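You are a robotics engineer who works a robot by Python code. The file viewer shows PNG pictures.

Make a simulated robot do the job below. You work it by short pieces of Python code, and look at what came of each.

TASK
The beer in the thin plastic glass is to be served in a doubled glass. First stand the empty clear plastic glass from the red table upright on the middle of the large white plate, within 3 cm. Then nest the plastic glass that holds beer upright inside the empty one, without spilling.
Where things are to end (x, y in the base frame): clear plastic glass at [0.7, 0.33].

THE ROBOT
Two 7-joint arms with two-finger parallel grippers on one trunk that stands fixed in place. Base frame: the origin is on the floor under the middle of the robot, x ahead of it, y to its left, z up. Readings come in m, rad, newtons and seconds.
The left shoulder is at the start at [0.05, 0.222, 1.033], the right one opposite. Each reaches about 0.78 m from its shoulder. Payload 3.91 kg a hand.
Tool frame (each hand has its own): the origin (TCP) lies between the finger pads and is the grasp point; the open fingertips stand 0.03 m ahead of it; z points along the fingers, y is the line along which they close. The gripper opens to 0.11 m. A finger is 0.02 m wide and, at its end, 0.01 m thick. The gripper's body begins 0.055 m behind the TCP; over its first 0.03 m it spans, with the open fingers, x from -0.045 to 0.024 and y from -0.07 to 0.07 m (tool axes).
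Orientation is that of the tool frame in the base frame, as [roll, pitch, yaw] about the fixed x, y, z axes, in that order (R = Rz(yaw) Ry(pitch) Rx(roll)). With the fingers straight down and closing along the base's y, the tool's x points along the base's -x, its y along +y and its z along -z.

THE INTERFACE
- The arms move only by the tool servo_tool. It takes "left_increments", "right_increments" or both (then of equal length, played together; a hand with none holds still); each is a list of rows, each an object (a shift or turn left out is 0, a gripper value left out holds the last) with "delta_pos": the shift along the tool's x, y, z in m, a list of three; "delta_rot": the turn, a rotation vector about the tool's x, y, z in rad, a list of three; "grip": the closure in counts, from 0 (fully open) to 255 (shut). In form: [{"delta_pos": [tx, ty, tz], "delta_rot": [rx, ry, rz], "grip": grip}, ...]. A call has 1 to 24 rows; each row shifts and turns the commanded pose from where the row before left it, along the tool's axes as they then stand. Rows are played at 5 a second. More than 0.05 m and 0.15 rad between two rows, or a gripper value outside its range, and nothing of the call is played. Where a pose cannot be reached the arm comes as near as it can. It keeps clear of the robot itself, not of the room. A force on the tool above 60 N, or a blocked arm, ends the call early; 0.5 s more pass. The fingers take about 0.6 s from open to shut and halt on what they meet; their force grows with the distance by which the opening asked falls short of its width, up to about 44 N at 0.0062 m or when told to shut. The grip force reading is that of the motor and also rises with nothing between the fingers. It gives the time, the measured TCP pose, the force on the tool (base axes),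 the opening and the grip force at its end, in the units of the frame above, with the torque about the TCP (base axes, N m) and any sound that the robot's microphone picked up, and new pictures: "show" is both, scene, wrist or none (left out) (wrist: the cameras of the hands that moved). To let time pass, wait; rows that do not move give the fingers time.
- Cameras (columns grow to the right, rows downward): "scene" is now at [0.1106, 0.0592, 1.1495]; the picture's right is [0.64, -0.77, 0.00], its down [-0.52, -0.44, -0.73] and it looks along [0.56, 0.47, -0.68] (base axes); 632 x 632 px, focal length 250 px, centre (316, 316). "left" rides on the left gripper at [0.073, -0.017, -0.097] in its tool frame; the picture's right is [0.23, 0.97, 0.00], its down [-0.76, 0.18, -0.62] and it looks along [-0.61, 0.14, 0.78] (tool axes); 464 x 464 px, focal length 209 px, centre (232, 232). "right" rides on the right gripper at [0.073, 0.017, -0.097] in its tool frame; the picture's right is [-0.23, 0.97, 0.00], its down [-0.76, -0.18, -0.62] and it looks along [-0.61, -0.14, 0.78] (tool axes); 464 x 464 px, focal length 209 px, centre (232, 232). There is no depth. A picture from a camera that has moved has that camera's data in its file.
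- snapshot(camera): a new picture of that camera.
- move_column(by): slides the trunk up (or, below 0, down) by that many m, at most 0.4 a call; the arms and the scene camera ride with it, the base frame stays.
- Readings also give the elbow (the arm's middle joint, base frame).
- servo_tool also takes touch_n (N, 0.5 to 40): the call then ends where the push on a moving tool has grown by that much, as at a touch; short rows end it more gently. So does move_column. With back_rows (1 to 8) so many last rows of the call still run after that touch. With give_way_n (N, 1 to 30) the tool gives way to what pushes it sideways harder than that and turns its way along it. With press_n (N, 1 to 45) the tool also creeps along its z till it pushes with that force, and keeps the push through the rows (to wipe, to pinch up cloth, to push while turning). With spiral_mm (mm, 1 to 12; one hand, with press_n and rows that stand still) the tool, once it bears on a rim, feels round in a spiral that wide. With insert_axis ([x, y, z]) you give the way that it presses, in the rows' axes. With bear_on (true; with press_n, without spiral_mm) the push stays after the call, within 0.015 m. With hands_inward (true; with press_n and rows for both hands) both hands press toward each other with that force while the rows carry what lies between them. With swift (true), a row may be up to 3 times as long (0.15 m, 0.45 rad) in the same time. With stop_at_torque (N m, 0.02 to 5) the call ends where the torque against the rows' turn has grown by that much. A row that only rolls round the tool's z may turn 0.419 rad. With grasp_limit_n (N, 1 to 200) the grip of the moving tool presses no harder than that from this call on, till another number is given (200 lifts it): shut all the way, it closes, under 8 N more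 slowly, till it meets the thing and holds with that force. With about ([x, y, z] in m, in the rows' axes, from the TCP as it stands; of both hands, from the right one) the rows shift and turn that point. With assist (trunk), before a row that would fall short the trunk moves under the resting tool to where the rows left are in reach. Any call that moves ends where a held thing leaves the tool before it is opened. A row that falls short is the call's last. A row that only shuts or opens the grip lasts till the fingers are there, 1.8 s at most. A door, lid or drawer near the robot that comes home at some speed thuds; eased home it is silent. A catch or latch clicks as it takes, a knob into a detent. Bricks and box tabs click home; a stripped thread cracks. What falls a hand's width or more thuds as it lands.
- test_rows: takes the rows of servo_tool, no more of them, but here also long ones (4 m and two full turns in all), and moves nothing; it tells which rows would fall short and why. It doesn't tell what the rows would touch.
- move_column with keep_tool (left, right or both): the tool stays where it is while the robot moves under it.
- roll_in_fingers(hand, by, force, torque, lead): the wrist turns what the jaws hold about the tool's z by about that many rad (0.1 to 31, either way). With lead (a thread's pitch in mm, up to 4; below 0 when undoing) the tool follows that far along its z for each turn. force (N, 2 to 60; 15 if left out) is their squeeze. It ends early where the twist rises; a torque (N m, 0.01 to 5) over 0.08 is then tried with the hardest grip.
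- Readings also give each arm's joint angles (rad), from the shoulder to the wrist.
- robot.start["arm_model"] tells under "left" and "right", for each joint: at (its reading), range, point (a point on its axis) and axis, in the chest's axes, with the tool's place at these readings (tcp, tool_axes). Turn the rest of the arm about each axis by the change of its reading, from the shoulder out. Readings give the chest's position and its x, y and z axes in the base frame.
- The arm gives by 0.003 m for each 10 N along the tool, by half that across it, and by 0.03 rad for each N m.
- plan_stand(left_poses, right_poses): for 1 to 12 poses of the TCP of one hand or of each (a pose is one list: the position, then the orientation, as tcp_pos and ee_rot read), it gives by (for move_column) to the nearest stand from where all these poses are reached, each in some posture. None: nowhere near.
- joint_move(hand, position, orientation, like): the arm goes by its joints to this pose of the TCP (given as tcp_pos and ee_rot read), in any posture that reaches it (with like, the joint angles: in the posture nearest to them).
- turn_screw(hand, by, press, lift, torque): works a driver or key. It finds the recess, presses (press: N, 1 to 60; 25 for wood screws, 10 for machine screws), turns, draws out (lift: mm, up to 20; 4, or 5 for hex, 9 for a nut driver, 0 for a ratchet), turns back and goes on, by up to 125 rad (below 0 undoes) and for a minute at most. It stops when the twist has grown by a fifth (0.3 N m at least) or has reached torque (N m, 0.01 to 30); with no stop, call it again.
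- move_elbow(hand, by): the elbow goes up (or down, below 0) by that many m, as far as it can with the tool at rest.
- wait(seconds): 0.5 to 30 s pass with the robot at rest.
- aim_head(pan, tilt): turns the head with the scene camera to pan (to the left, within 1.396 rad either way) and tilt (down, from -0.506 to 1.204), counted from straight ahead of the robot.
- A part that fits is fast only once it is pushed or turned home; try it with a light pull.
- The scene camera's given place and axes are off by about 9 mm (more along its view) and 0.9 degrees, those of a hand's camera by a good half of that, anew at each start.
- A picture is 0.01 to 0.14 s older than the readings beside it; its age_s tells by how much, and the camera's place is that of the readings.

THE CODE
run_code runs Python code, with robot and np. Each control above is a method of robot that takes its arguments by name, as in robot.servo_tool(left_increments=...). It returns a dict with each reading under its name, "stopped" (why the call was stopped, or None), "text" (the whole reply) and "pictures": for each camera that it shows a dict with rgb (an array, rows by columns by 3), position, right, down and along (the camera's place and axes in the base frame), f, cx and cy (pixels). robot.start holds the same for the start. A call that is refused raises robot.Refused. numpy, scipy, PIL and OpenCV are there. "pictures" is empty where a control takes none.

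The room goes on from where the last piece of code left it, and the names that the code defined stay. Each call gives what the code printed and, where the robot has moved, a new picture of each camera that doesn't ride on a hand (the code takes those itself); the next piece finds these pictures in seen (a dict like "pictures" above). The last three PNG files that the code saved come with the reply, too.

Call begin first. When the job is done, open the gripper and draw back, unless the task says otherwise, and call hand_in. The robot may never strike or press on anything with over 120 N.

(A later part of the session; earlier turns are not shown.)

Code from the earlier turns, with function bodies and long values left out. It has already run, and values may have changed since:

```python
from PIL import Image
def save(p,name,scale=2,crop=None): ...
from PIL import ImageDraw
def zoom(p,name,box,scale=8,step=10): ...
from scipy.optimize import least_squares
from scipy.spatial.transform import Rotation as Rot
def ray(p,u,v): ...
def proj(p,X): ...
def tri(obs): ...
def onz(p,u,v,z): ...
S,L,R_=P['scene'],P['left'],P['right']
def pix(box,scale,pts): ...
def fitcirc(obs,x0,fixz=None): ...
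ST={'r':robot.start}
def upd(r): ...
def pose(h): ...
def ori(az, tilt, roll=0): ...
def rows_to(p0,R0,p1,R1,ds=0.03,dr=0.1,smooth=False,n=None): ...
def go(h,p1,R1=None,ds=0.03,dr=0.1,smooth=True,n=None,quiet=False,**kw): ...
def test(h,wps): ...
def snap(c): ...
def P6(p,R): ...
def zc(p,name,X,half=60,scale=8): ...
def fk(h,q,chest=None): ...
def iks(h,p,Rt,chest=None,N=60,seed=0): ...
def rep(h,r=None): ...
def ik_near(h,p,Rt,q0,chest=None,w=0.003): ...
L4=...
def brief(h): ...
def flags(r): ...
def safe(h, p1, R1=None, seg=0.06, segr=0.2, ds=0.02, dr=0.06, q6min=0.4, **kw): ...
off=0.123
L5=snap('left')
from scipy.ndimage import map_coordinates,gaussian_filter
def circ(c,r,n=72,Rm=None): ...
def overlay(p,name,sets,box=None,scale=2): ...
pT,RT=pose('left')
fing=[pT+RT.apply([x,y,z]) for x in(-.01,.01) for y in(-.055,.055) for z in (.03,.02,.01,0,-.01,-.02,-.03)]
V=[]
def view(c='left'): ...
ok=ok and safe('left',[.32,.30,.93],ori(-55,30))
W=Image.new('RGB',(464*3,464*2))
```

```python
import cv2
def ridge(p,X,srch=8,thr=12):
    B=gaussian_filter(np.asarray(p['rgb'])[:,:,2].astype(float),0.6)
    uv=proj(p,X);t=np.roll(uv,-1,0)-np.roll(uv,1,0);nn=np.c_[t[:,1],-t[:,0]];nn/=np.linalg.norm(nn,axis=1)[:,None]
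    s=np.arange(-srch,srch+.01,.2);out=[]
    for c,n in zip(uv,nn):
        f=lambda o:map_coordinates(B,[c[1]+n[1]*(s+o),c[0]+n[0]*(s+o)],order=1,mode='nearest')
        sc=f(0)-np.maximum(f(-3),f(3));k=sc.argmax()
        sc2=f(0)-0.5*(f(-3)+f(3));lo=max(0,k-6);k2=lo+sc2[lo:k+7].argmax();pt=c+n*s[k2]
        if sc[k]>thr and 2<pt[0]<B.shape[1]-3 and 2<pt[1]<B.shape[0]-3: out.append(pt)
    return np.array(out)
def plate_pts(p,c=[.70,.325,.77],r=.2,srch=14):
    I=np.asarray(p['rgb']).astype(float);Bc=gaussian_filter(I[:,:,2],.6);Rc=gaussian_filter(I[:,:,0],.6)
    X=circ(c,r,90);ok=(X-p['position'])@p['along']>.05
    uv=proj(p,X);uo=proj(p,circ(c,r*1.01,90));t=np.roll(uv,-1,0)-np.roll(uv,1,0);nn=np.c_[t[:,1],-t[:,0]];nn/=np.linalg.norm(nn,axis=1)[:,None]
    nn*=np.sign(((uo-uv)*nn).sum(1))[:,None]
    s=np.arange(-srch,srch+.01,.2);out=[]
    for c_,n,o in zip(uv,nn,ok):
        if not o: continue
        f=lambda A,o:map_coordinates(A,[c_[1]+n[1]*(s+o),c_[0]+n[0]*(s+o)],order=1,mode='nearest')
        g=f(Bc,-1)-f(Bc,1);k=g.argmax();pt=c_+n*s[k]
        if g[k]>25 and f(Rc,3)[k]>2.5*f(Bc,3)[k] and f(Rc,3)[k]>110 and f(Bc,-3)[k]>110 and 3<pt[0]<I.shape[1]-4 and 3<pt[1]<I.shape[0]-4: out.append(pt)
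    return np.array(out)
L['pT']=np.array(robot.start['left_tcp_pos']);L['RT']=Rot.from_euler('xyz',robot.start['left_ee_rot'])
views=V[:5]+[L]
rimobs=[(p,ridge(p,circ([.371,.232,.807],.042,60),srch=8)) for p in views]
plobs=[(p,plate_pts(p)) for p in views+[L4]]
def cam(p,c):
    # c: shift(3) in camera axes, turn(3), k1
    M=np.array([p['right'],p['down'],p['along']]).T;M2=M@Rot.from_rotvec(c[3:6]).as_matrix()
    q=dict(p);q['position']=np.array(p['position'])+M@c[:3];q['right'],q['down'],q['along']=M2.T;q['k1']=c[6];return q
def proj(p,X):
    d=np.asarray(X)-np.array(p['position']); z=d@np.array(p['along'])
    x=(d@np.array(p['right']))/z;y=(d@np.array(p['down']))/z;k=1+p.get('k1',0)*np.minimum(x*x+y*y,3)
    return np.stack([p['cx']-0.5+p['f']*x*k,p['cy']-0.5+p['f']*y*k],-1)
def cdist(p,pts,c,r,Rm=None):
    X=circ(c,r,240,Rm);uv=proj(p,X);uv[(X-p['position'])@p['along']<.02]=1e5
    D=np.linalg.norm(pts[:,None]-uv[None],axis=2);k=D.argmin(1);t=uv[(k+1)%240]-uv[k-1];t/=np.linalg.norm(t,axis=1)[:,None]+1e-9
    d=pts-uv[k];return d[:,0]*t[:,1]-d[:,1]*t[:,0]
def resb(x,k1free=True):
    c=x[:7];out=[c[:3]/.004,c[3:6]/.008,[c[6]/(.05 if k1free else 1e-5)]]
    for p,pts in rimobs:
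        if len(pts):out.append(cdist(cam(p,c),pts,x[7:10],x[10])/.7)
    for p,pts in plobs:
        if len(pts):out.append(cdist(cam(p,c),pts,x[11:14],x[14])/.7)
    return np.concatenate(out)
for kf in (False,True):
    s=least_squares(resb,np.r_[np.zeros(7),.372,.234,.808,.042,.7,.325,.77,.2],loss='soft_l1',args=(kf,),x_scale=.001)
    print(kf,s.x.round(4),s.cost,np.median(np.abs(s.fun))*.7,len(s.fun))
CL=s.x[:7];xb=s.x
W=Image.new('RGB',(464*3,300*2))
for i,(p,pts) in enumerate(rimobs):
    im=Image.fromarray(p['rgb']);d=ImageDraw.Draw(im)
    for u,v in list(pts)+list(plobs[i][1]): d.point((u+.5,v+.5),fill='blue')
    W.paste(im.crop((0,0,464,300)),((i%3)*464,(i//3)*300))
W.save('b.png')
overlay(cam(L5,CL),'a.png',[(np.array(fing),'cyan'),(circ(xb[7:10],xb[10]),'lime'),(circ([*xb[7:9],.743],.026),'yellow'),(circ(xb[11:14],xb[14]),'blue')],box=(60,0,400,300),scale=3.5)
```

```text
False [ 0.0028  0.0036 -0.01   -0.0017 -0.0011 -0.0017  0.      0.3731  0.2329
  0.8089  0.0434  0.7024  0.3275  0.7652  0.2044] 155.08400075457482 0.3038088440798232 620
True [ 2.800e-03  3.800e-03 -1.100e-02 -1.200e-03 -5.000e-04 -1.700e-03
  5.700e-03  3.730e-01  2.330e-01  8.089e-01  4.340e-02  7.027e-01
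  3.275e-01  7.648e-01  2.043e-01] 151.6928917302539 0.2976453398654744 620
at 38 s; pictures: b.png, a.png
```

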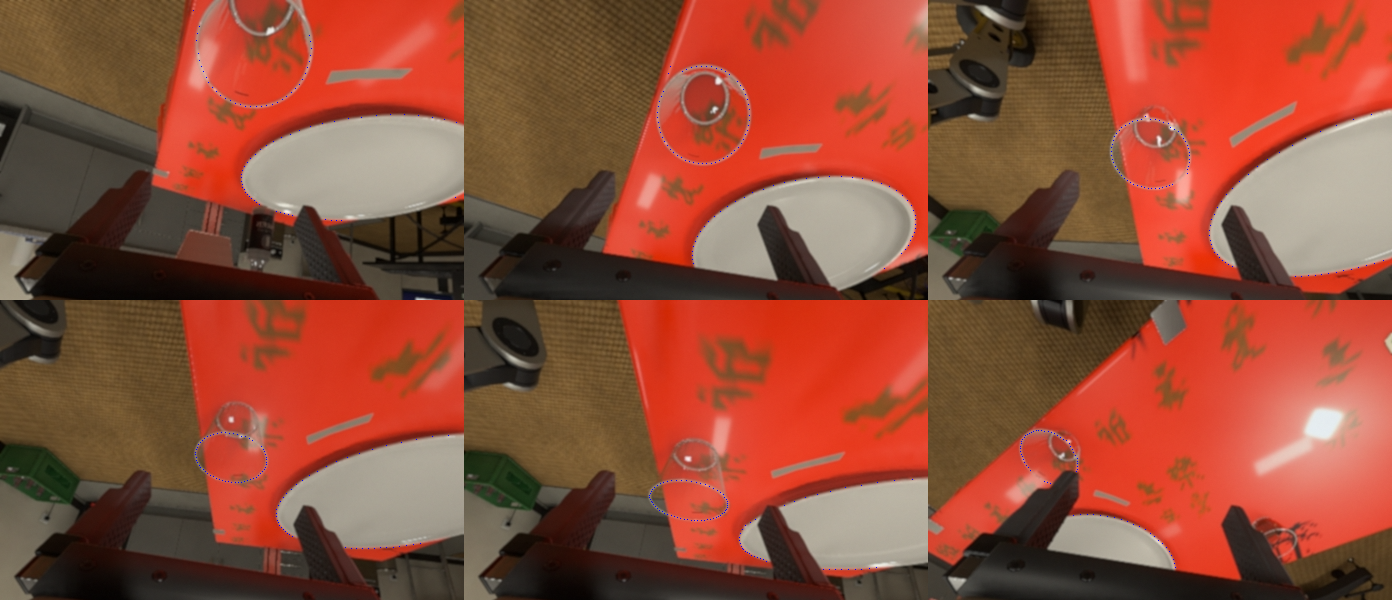

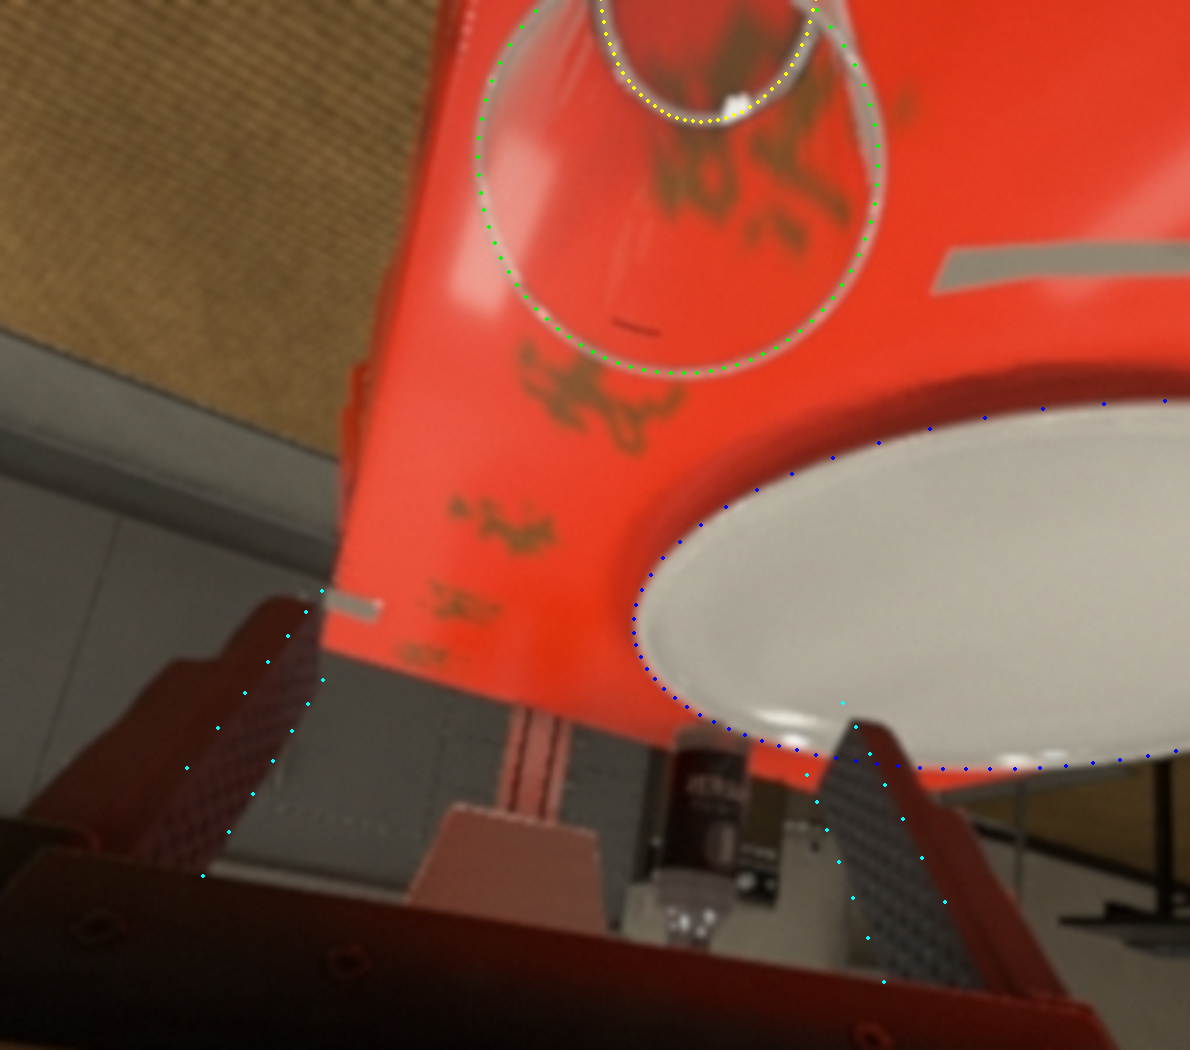

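```python
fc=pix((60,0),3.5,[(319,600),(319,692),(853,718),(819,793)])
fX=np.array([L5['pT']+L5['RT'].apply(v) for v in [(.01,-.055,.03),(-.01,-.055,.03),(.01,.055,.03),(-.01,.055,.03)]])
def resb2(x): return np.r_[resb(x,False),np.tile(((proj(cam(L5,x[:7]),fX)-fc)/.7).ravel(),4)]
s=least_squares(resb2,xb,loss='soft_l1',x_scale=.001);print(s.x.round(4),s.cost,(proj(cam(L5,s.x[:7]),fX)-fc).round(1))
xb2=s.x;CL2=s.x[:7]
r=upd(robot.move_column(by=0.05));rep('left')
def hd(az): return np.array([np.cos(np.radians(az)),np.sin(np.radians(az)),0])
E=np.array([.373,.233,.809])
gE=E-0.012*hd(-30)+[0,0,0.0144]
ok=safe('left',gE+[0,0,.11],ori(-30,40))
if ok:
    r=upd(robot.move_column(by=-0.055));rep('left');p=view();p=cam(p,CL2)
    overlay(p,'a.png',[(circ(E,.0434),'lime')],box=(60,0,400,300),scale=3)
```

```text
[ 2.200e-03  1.200e-03 -8.800e-03 -1.900e-03 -3.000e-04 -9.000e-04
 -0.000e+00  3.723e-01  2.326e-01  8.068e-01  4.340e-02  7.018e-01
  3.273e-01  7.631e-01  2.044e-01] 208.6457964027503 [[ 0.5  0.4]
 [ 0.7 -0.4]
 [-1.2 -1.5]
 [-2.1 -2.1]]
left pos [0.3206 0.3    0.9189] z [ 0.291 -0.411 -0.864] y [0.82  0.573 0.003] F [0.5, -0.8, 0.5] w 0.1101 gf 0.0 
   q [0.222, 1.698, -0.778, 2.243, 1.566, -0.569, -0.468] elbow [0.0585, 0.5208, 1.2252] chest 1.2007 stop None
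[0.3334 0.2817 0.9228] q [ 0.23  1.64 -0.77  2.3   1.28 -0.54 -0.08] el [0.063 0.52  1.214] ch 1.2008 F [-0.2, 0.0, 0.6] w 0.1101 0.0
[0.3514 0.2582 0.9293] q [ 0.25  1.54 -0.75  2.34  1.   -0.62  0.3 ] el [0.071 0.52  1.182] ch 1.2008 F [0.3, -0.1, 0.9] w 0.1101 0.0
[0.3603 0.2382 0.9334] q [ 0.22  1.44 -0.73  2.4   0.69 -0.73  0.65] el [0.076 0.512 1.153] ch 1.2008 F [0.1, 0.3, 0.1] w 0.1101 0.1
left pos [0.3599 0.2384 0.8786] z [ 0.563 -0.321 -0.762] y [0.498 0.867 0.003] F [-0.1, 0.1, -0.4] w 0.1101 gf 0.0 
   q [0.223, 1.436, -0.726, 2.398, 0.691, -0.728, 0.646] elbow [0.0771, 0.5126, 1.0995] chest 1.1454 stop None
at 45 s; pictures: scene, a.png
```

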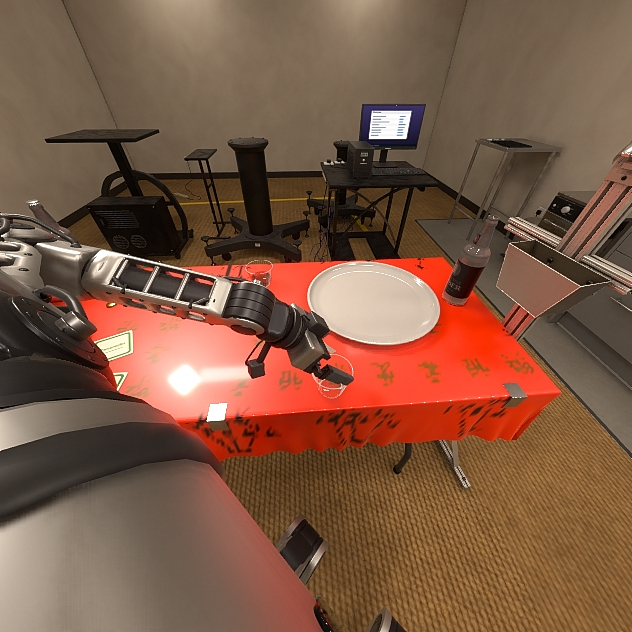

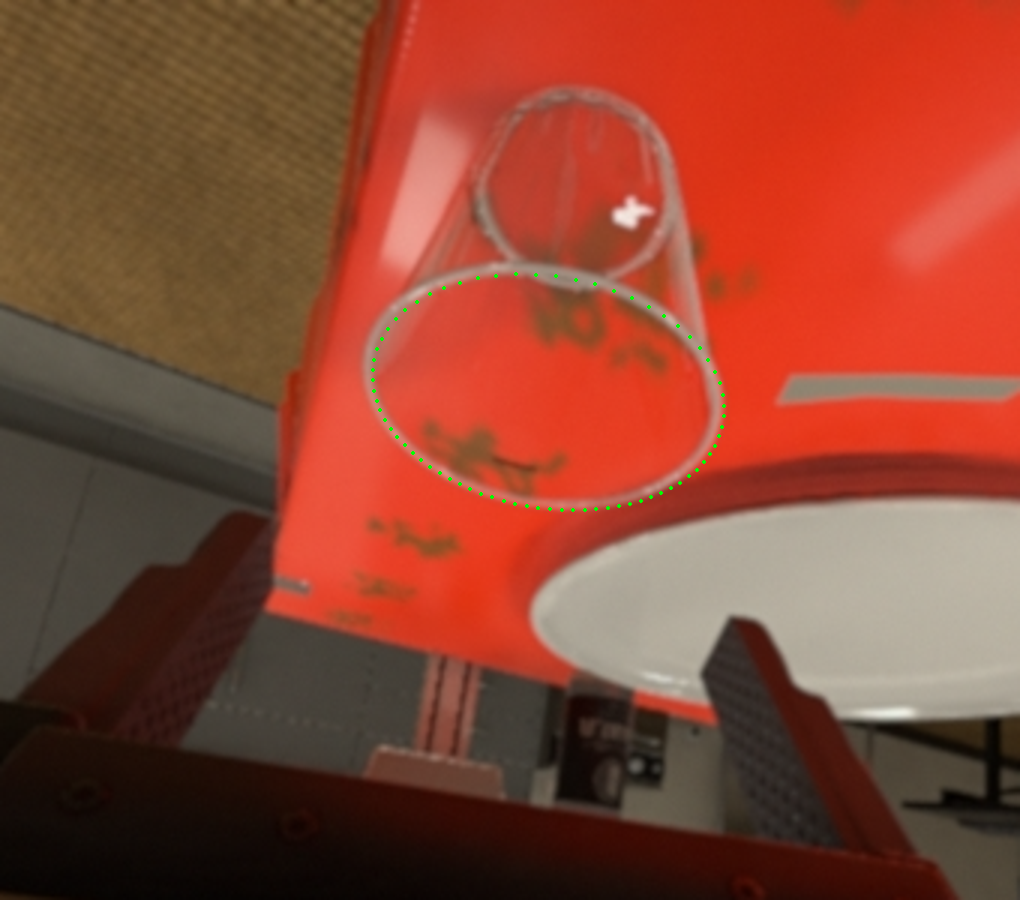

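```python
def fitrim(p,c0,r=.0434,srch=6,tilt=False,thr=10):
    c=np.array(c0,float);Rm=None;x=np.r_[c,0,0]
    for it in range(2):
        pts=ridge(p,circ(x[:3],r,90,Rot.from_rotvec([x[3],x[4],0])),srch=srch if it==0 else 2.5,thr=thr)
        f=lambda x:np.r_[cdist(p,pts,x[:3],r,Rot.from_rotvec([x[3],x[4],0])),x[3:]/(1 if tilt else 1e-5)]
        s=least_squares(f,x,loss='soft_l1',f_scale=.5,x_scale=.001);x=s.x
    return x,len(pts),np.median(np.abs(s.fun))
print(fitrim(p,E))
E=np.array([.3723,.2326,.8068]);gE=E-0.012*hd(-30)+[0,0,0.0144]
r=upd(robot.move_column(by=-0.03));rep('left')
p=cam(view(),CL2);x,n,e=fitrim(p,E);print(x.round(4),n,e)
ok=safe('left',gE,ori(-30,40),ds=0.008)
p=cam(view(),CL2);x,n,e=fitrim(p,E);print(x.round(4),n,e)
pT,RT=pose('left');print('rim centre in tool',RT.inv().apply(x[:3]-pT).round(4))
overlay(p,'a.png',[(circ(x[:3],.0434),'lime')],box=(60,0,400,300),scale=3)
```

```text
(array([3.73317253e-01, 2.31172487e-01, 8.06960136e-01, 9.89947253e-09,
       1.87992688e-08]), 89, np.float64(0.14415716191119454))
left pos [0.3607 0.2386 0.8489] z [ 0.561 -0.322 -0.763] y [0.499 0.867 0.001] F [-0.4, -0.3, 0.1] w 0.1101 gf 0.2 
   q [0.209, 1.431, -0.717, 2.395, 0.686, -0.728, 0.644] elbow [0.0772, 0.5142, 1.0679] chest 1.1167 stop None
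[ 0.3737  0.2307  0.8076 -0.      0.    ] 83 0.11606409651093484
[0.3611 0.2384 0.8208] q [ 0.17  1.36 -0.75  2.34  0.61 -0.71  0.63] el [0.077 0.511 1.05 ] ch 1.1167 F [0.1, 0.1, -0.3] w 0.1101 0.1
[0.3747 0.2306 0.8076 0.     0.    ] 71 0.20959101153458953
rim centre in tool [-0.0035 -0.0001  0.0202]
at 47 s; pictures: scene, a.png
```

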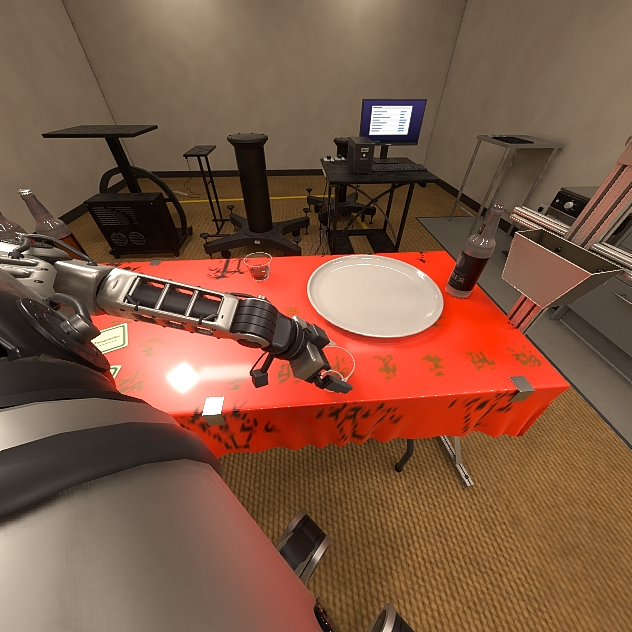

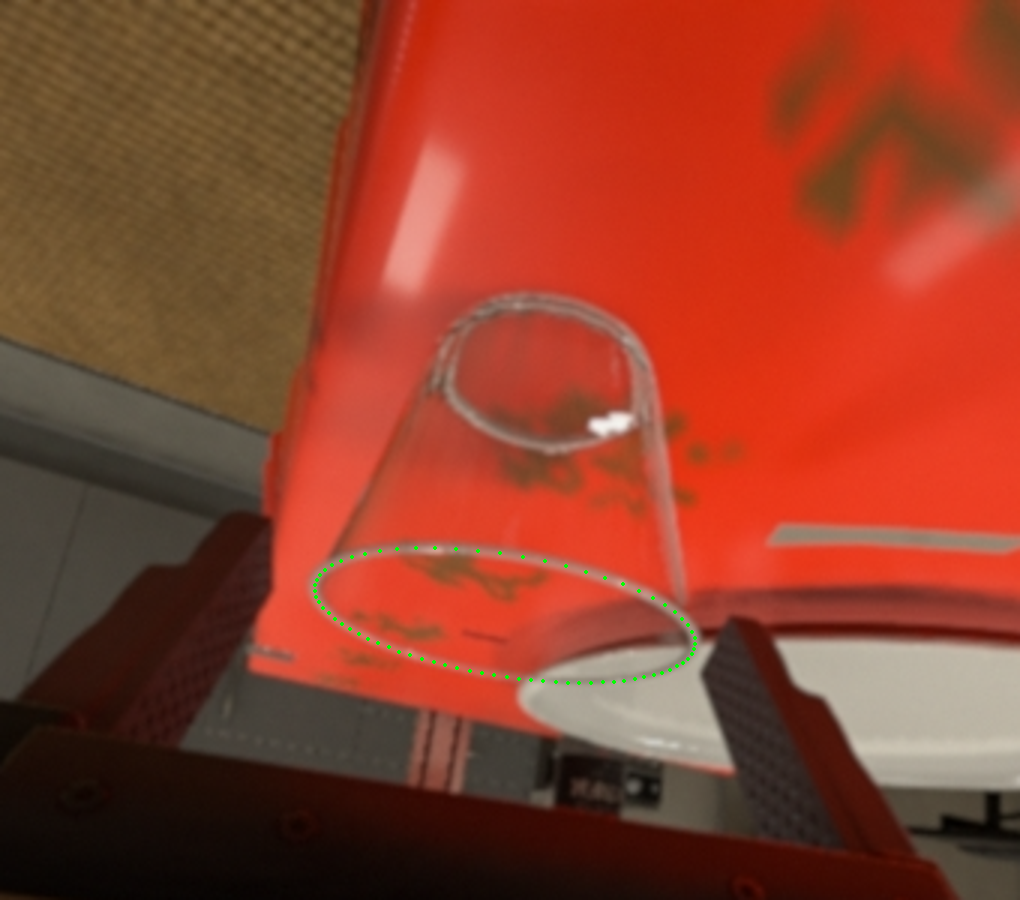

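```python
pT,RT=pose('left')
r=upd(robot.servo_tool(left_increments=[{'delta_pos':[-.001,0,.0015]},{'delta_pos':[-.001,0,.0015]}]));brief('left')
r=upd(robot.servo_tool(left_increments=[{'grip':255}],grasp_limit_n=3));rep('left')
r=upd(robot.wait(seconds=1.0));rep('left')
p=cam(view(),CL2);x,n,e=fitrim(p,[.3747,.2306,.8076],tilt=True);print(x.round(4),n,e)
pT,RT=pose('left');print('rim centre in tool',RT.inv().apply(x[:3]-pT).round(4))
overlay(p,'a.png',[(circ(x[:3],.0434,Rm=Rot.from_rotvec([x[3],x[4],0])),'lime')],box=(60,0,400,300),scale=3)
```

```text
[0.3641 0.2371 0.8198] q [ 0.18  1.35 -0.75  2.33  0.62 -0.72  0.62] el [0.074 0.51  1.043] ch 1.1167 F [-0.5, 0.5, -0.4] w 0.1101 0.1
left pos [0.3641 0.2369 0.8199] z [ 0.556 -0.316 -0.769] y [0.498 0.867 0.004] F [-0.1, 0.5, 0.0] w 0.0829 gf 2.4 
   q [0.182, 1.347, -0.752, 2.327, 0.614, -0.724, 0.62] elbow [0.0745, 0.5102, 1.0433] chest 1.1167 stop None
left pos [0.3641 0.2369 0.8199] z [ 0.556 -0.316 -0.769] y [0.498 0.867 0.004] F [-0.6, -0.4, 0.3] w 0.084 gf 5.3 
   q [0.182, 1.347, -0.752, 2.327, 0.614, -0.724, 0.62] elbow [0.0745, 0.5102, 1.0433] chest 1.1167 stop None
[ 0.3768  0.2288  0.8062 -0.0038 -0.0011] 78 0.1397714950854986
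rim centre in tool [-0.0028 -0.0007  0.0201]
at 52 s; pictures: scene, a.png
```

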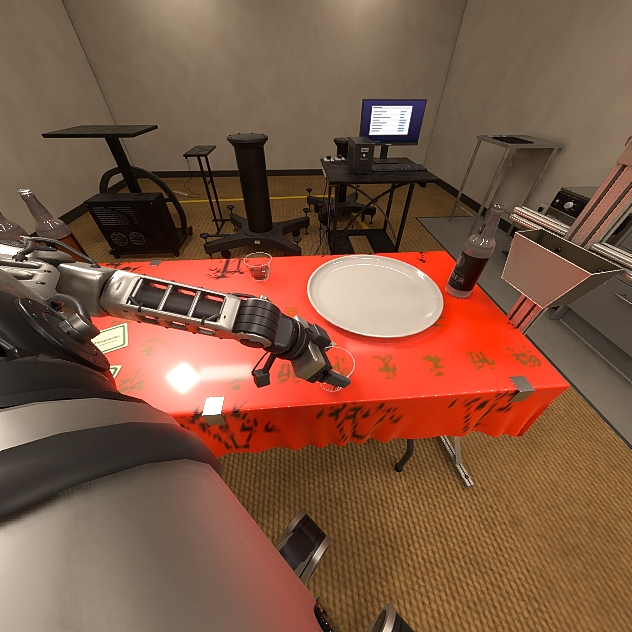

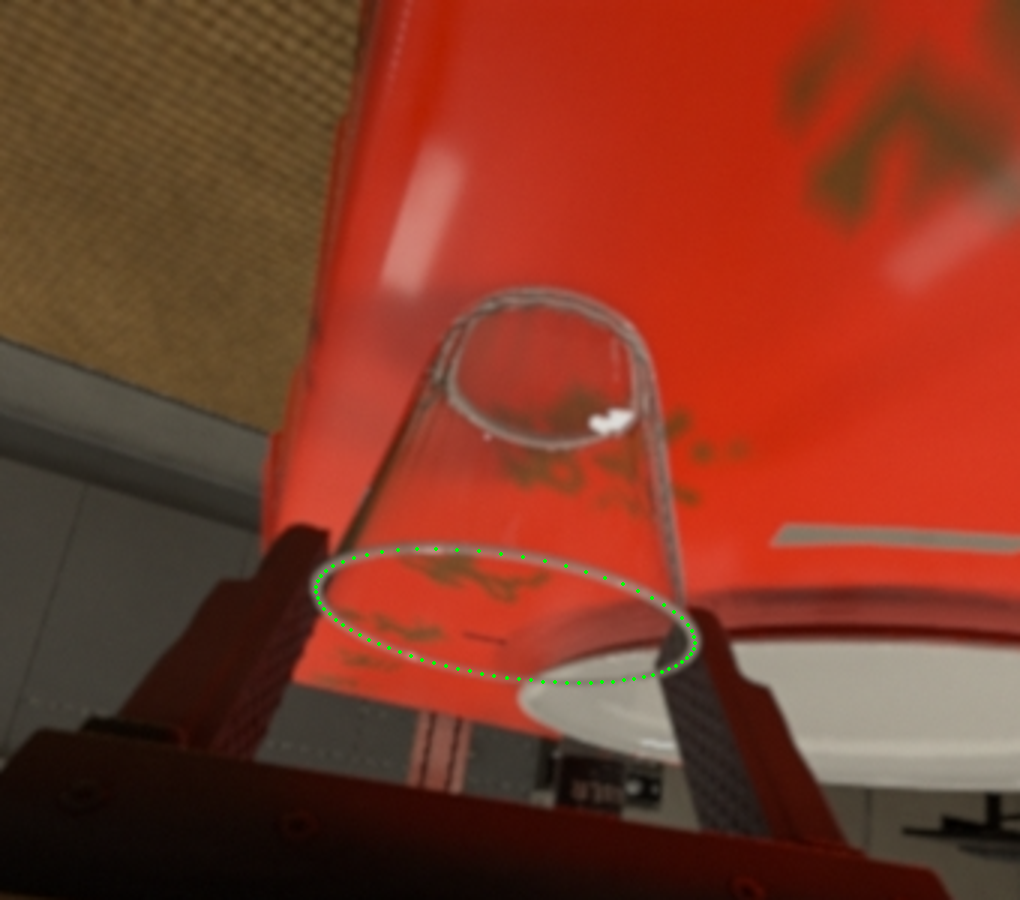

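```python
held=RT.inv().apply(x[:3]-pT)
def chk(name='a.png',held0=None):
    p=cam(view(),CL2);pT,RT=pose('left')
    x,n,e=fitrim(p,pT+RT.apply(held if held0 is None else held0),tilt=True,srch=5)
    print('rim',x[:3].round(4),'tilt deg',np.degrees(x[3:]).round(1),n,round(e,2),'in tool',RT.inv().apply(x[:3]-pT).round(4))
    overlay(p,name,[(circ(x[:3],.0434,36,Rm=Rot.from_rotvec([x[3],x[4],0])),'lime')],box=(60,0,400,300),scale=3);return p,x
ok=safe('left',pT+[0,0,.025],ori(-30,40),ds=.008)
p,x=chk()
```

```text
[0.3645 0.2377 0.8449] q [ 0.22  1.4  -0.72  2.37  0.71 -0.74  0.61] el [0.079 0.512 1.06 ] ch 1.1167 F [0.1, -0.4, 0.1] w 0.084 5.1
rim [0.3774 0.2293 0.8309] tilt deg [-1.  -0.1] 72 0.12 in tool [-0.0027 -0.0008  0.0206]
at 53 s; pictures: scene, a.png
```

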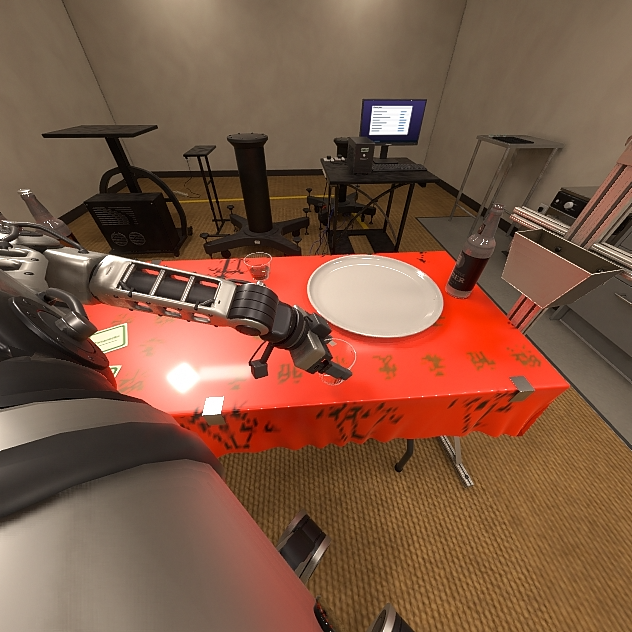

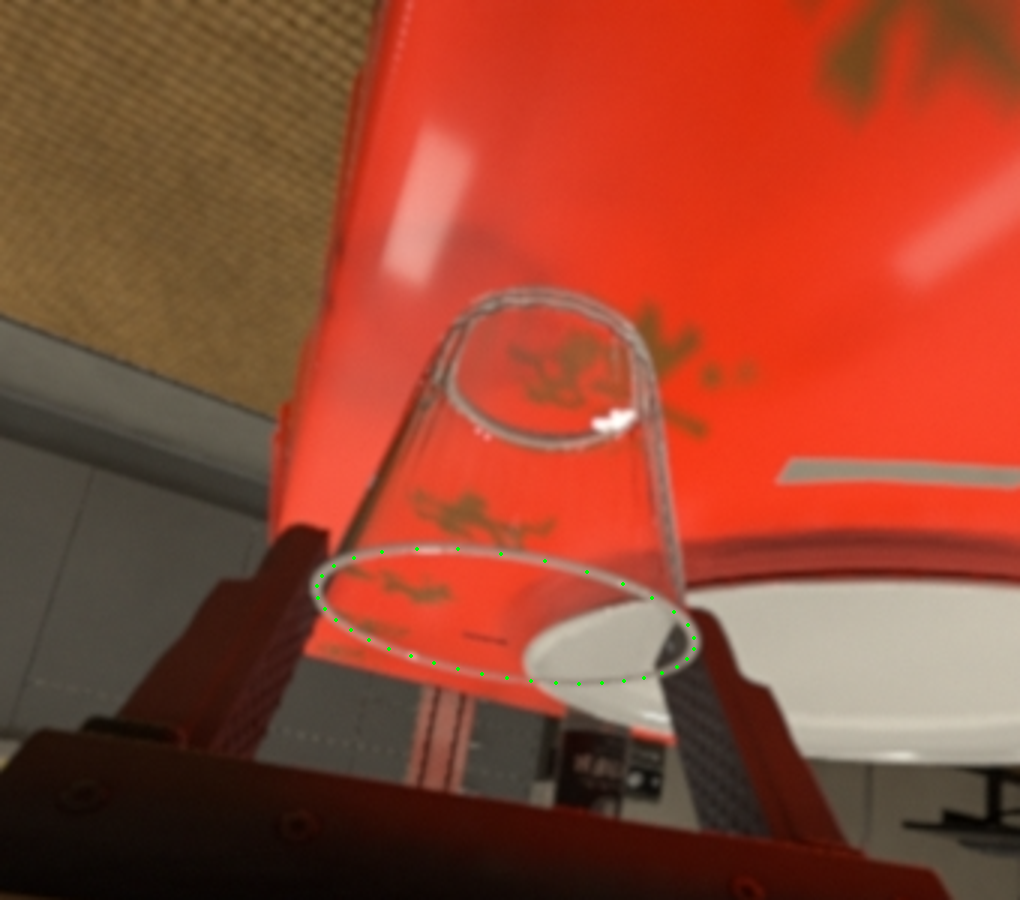

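```python
PL=np.array([.701,.328])
ok=safe('left',[.40,.25,.90],ori(-25,40))
ok=ok and safe('left',[.52,.29,.94],ori(-10,40))
if ok:
    r=upd(robot.move_column(by=-0.055));brief('left')
    Rp=ori(3,40);o=Rp.apply(held)
    ok=safe('left',[PL[0]-o[0],PL[1]-o[1],.87],Rp,seg=.05)
p,x=chk()
```

```text
[0.3821 0.244  0.8715] q [ 0.3   1.4  -0.67  2.37  0.82 -0.83  0.59] el [0.085 0.512 1.061] ch 1.1167 F [-0.4, -0.2, -0.6] w 0.084 5.5
[0.4005 0.2496 0.9023] q [ 0.4   1.37 -0.62  2.35  0.94 -0.93  0.56] el [0.092 0.513 1.059] ch 1.1167 F [-0.3, 0.4, 0.6] w 0.084 5.3
[0.4401 0.2623 0.9137] q [ 0.5   1.25 -0.61  2.23  0.95 -1.06  0.55] el [0.116 0.5   1.034] ch 1.1167 F [-0.2, -0.3, 0.2] w 0.084 5.5
[0.4806 0.2765 0.9273] q [ 0.62  1.13 -0.62  2.1   0.96 -1.17  0.52] el [0.144 0.489 1.015] ch 1.1167 F [-0.1, 0.1, 0.3] w 0.084 5.6
[0.5186 0.2897 0.94  ] q [ 0.74  1.03 -0.63  1.95  0.93 -1.26  0.5 ] el [0.172 0.474 1.007] ch 1.1167 F [0.0, -0.4, 0.5] w 0.084 5.3
[0.5184 0.2904 0.8861] q [ 0.74  1.03 -0.64  1.95  0.94 -1.25  0.51] el [0.171 0.473 0.956] ch 1.0645 F [0.6, 0.0, -0.4] w 0.084 5.7
[0.5594 0.2985 0.8796] q [ 0.82  0.92 -0.68  1.77  0.88 -1.25  0.46] el [0.202 0.453 0.945] ch 1.0645 F [-0.6, 0.2, 0.1] w 0.084 6.0
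[0.6032 0.3102 0.8797] q [ 0.91  0.81 -0.7   1.57  0.82 -1.25  0.43] el [0.227 0.429 0.947] ch 1.0645 F [0.6, 0.6, 0.1] w 0.084 6.2
[0.6445 0.3186 0.8743] q [ 0.99  0.7  -0.72  1.34  0.78 -1.21  0.36] el [0.256 0.405 0.946] ch 1.0645 F [0.5, -0.5, 0.3] w 0.084 5.7
[0.6836 0.3282 0.8692] q [ 1.09  0.58 -0.74  1.07  0.73 -1.14  0.32] el [0.285 0.376 0.956] ch 1.0645 F [0.2, -0.3, 0.6] w 0.084 5.5
rim [0.6994 0.3284 0.8552] tilt deg [-0.5 -0. ] 78 0.21 in tool [-0.003  -0.0007  0.0209]
at 65 s; pictures: scene, a.png
```

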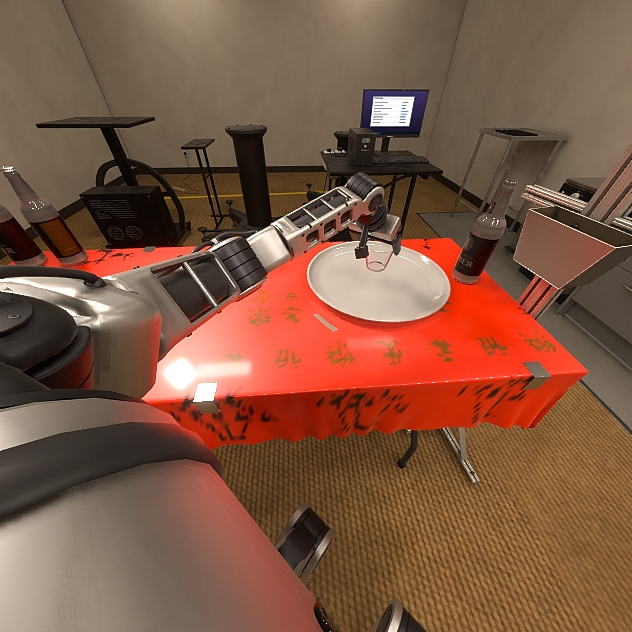

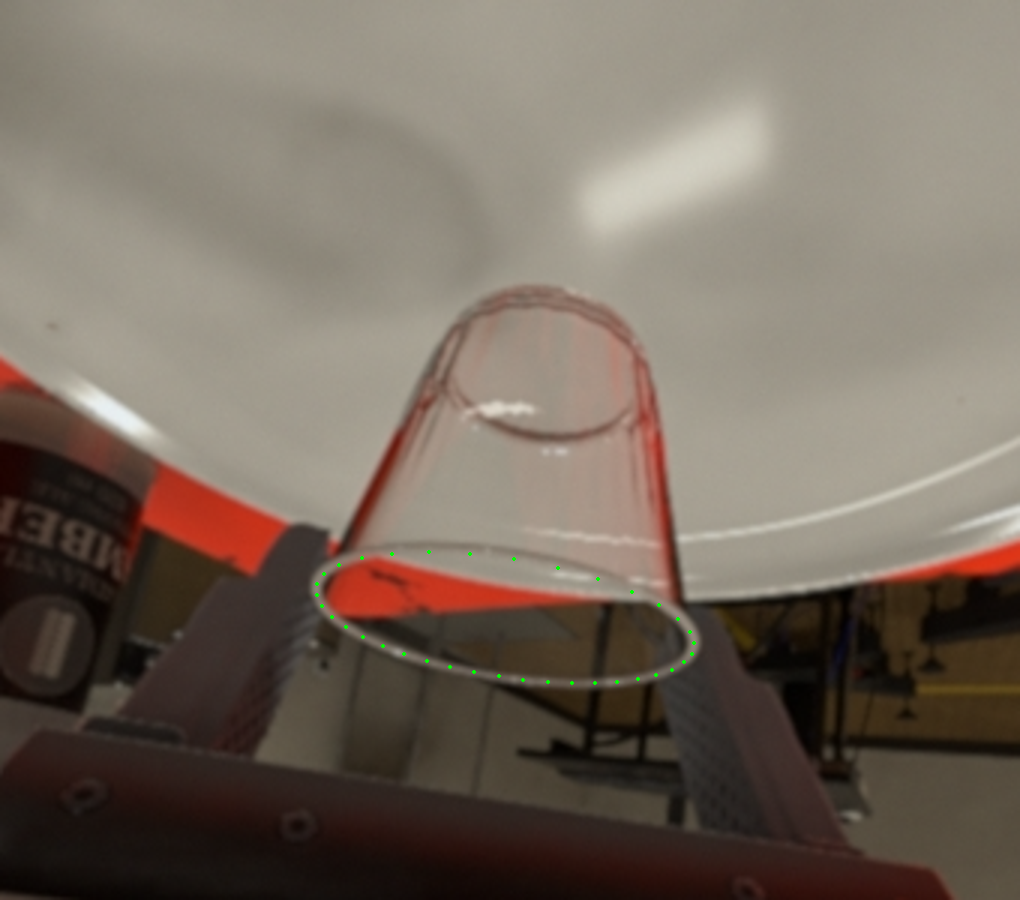

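```python
ok=safe('left',[PL[0]-o[0],PL[1]-o[1],.838],Rp,ds=.01)
r=upd(robot.wait(seconds=.6));brief('left')
def down(d,step=.001,touch=1.5,h='left'):
    p0,R0=pose(h);n=int(round(d/step));v=R0.inv().apply([0,0,-step])
    r=upd(robot.servo_tool(**{h+'_increments':[{'delta_pos':list(map(float,v))}]*n},touch_n=touch));rep(h);return r
r=down(.016)
r=upd(robot.wait(seconds=.6));brief('left')
p,x=chk()
```

```text
[0.687  0.3286 0.8396] q [ 1.05  0.56 -0.74  1.02  0.72 -1.07  0.31] el [0.284 0.37  0.948] ch 1.0645 F [-0.6, 0.9, -0.2] w 0.084 6.1
[0.6871 0.329  0.8394] q [ 1.05  0.56 -0.74  1.02  0.72 -1.07  0.31] el [0.284 0.37  0.948] ch 1.0645 F [-0.1, -0.4, -0.6] w 0.084 5.6
left pos [0.6865 0.3275 0.8265] z [ 0.645  0.035 -0.764] y [-0.056  0.998 -0.001] F [-0.6, -0.2, 0.8] w 0.084 gf 5.8 
   q [1.031, 0.548, -0.745, 1.002, 0.709, -1.038, 0.307] elbow [0.2818, 0.3661, 0.9425] chest 1.0645 stop stopped in row 15 (left hand): the force on the tool changed by as much as was asked; the commanded pose now lies on the row's line, as far along as the tool got
   !! stopped in row 15 (left hand): the force on the tool changed by as much as was asked; the commanded pose now lies on the row's line, as far along as the tool got
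[0.6865 0.3275 0.8265] q [ 1.03  0.55 -0.74  1.    0.71 -1.04  0.31] el [0.282 0.366 0.942] ch 1.0645 F [-0.9, 0.4, -0.4] w 0.084 6.2
rim [0.7021 0.3282 0.812 ] tilt deg [-0.5 -0.5] 47 0.12 in tool [-0.0025 -0.0002  0.0211]
at 71 s; pictures: scene, a.png
```

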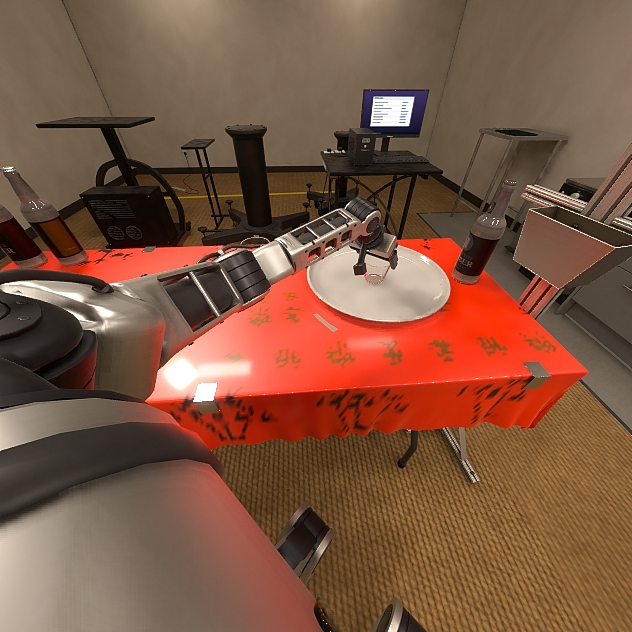

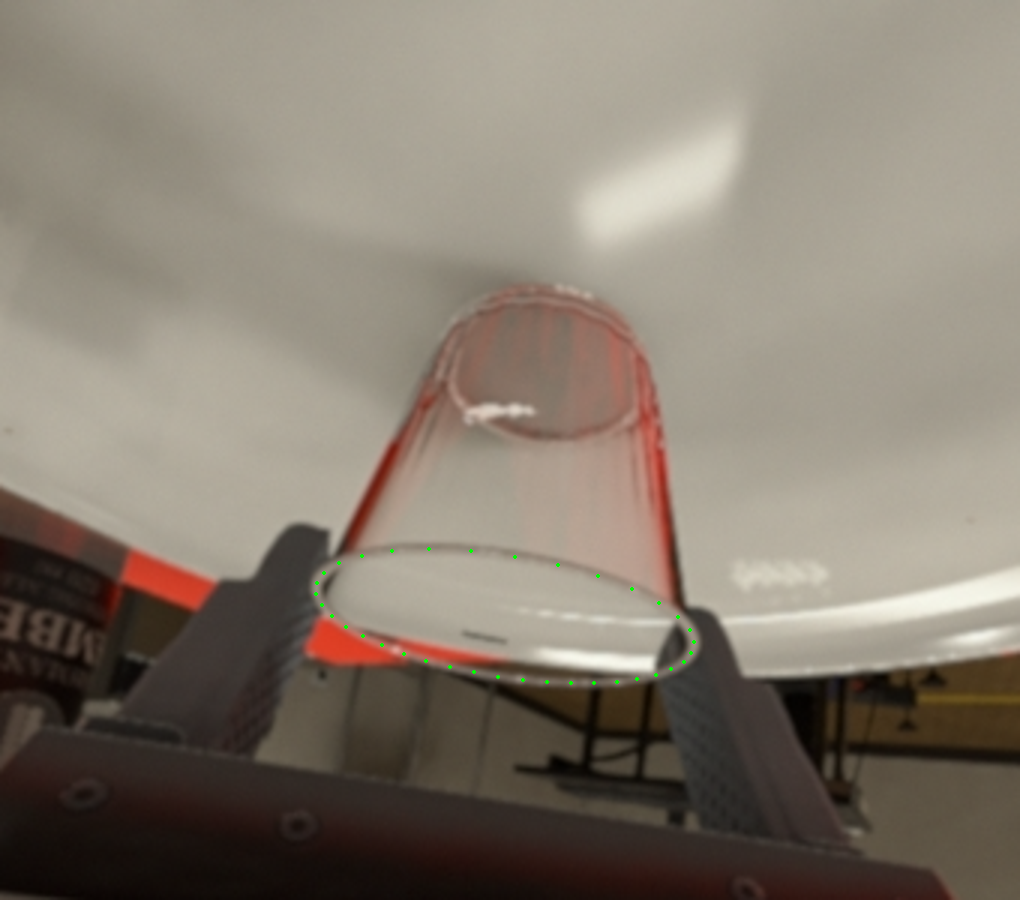

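```python
r=down(.004,step=.0005,touch=2.0)
r=upd(robot.wait(seconds=1));brief('left')
p,x=chk()
```

```text
left pos [0.6867 0.3274 0.8265] z [ 0.645  0.035 -0.764] y [-0.056  0.998 -0.001] F [0.1, -0.7, 0.5] w 0.084 gf 5.5 
   q [1.031, 0.546, -0.745, 1.0, 0.709, -1.037, 0.307] elbow [0.2818, 0.3641, 0.9396] chest 1.0645 stop stopped in row 5 (left hand): the force on the tool changed by as much as was asked; the commanded pose now lies on the row's line, as far along as the tool got
   !! stopped in row 5 (left hand): the force on the tool changed by as much as was asked; the commanded pose now lies on the row's line, as far along as the tool got
[0.6883 0.3289 0.8256] q [ 1.04  0.54 -0.74  0.98  0.72 -1.05  0.3 ] el [0.285 0.361 0.946] ch 1.0645 F [0.3, 0.0, -0.2] w 0.084 6.0
rim [0.7028 0.3296 0.8134] tilt deg [-0.4  0.3] 43 0.15 in tool [-0.0035 -0.0001  0.0187]
at 74 s; pictures: scene, a.png
```

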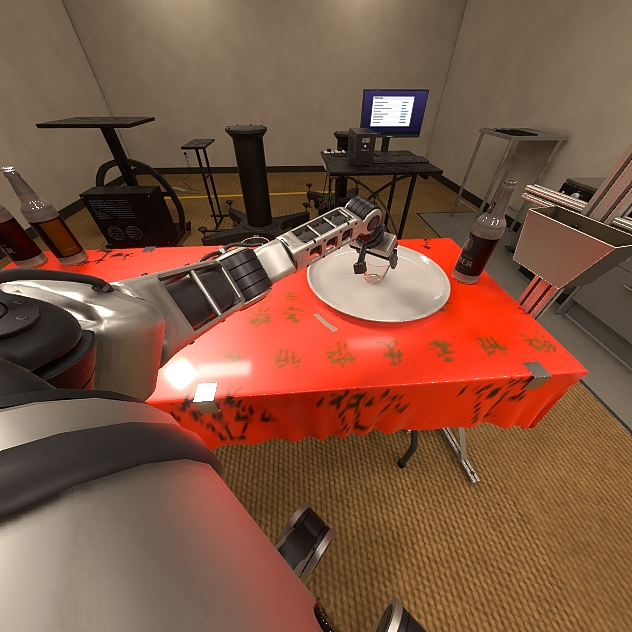

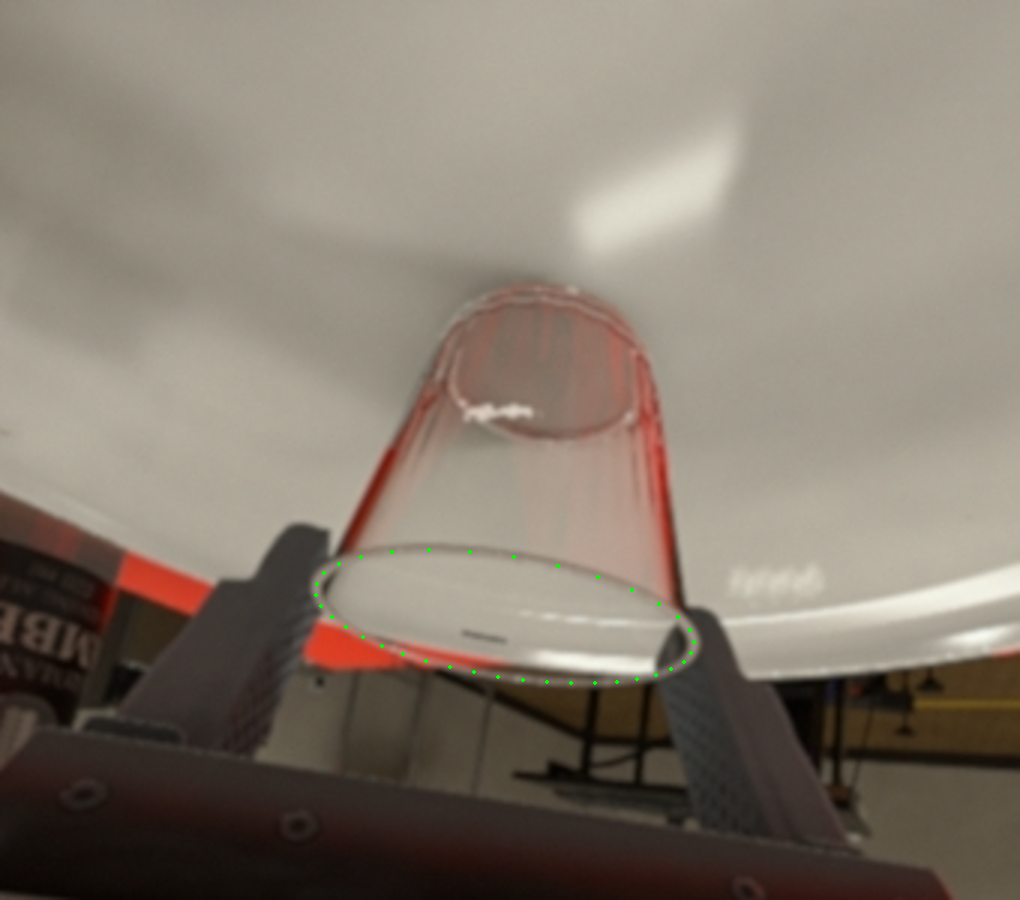

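```python
r=upd(robot.servo_tool(left_increments=[{'grip':g} for g in (55,45,35,20,0,0)]));rep('left')
p,x=chk('b.png')
if r['left_width']>.105:
    r=upd(robot.move_column(by=0.03));rep('left');pa=cam(view(),CL2)
    r=upd(robot.move_column(by=0.04));rep('left');pb=cam(view(),CL2)
    overlay(pa,'a.png',[(circ([.7025,.329,.8125],.0434,24),'lime')],box=(60,0,400,300),scale=3)
    overlay(pb,'c.png',[(circ([.7025,.329,.8125],.0434,24),'lime')],box=(60,0,400,300),scale=3)
```

```text
left pos [0.6888 0.3276 0.8244] z [ 0.641  0.026 -0.767] y [-0.051  0.999 -0.009] F [-0.7, -1.0, 0.4] w 0.1098 gf 0.1 
   q [1.037, 0.545, -0.742, 0.988, 0.721, -1.04, 0.291] elbow [0.2838, 0.3656, 0.9432] chest 1.0645 stop None
rim [0.2848 0.1218 0.9368] tilt deg [-0. -0.] 1 0.0 in tool [ 0.2467 -0.1859 -0.3505]
left pos [0.6887 0.3286 0.8549] z [ 0.641  0.026 -0.767] y [-0.051  0.999 -0.009] F [0.0, 0.9, -1.0] w 0.1098 gf 0.1 
   q [1.037, 0.548, -0.742, 0.993, 0.723, -1.044, 0.291] elbow [0.2832, 0.3661, 0.9737] chest 1.092 stop None
left pos [0.6888 0.3291 0.8953] z [ 0.639  0.026 -0.769] y [-0.051  0.999 -0.009] F [-0.5, 0.3, 0.8] w 0.1098 gf 0.1 
   q [1.038, 0.546, -0.744, 0.988, 0.724, -1.038, 0.291] elbow [0.2844, 0.3647, 1.0167] chest 1.1322 stop None
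at 78 s; pictures: scene, b.png, a.png, c.png
```

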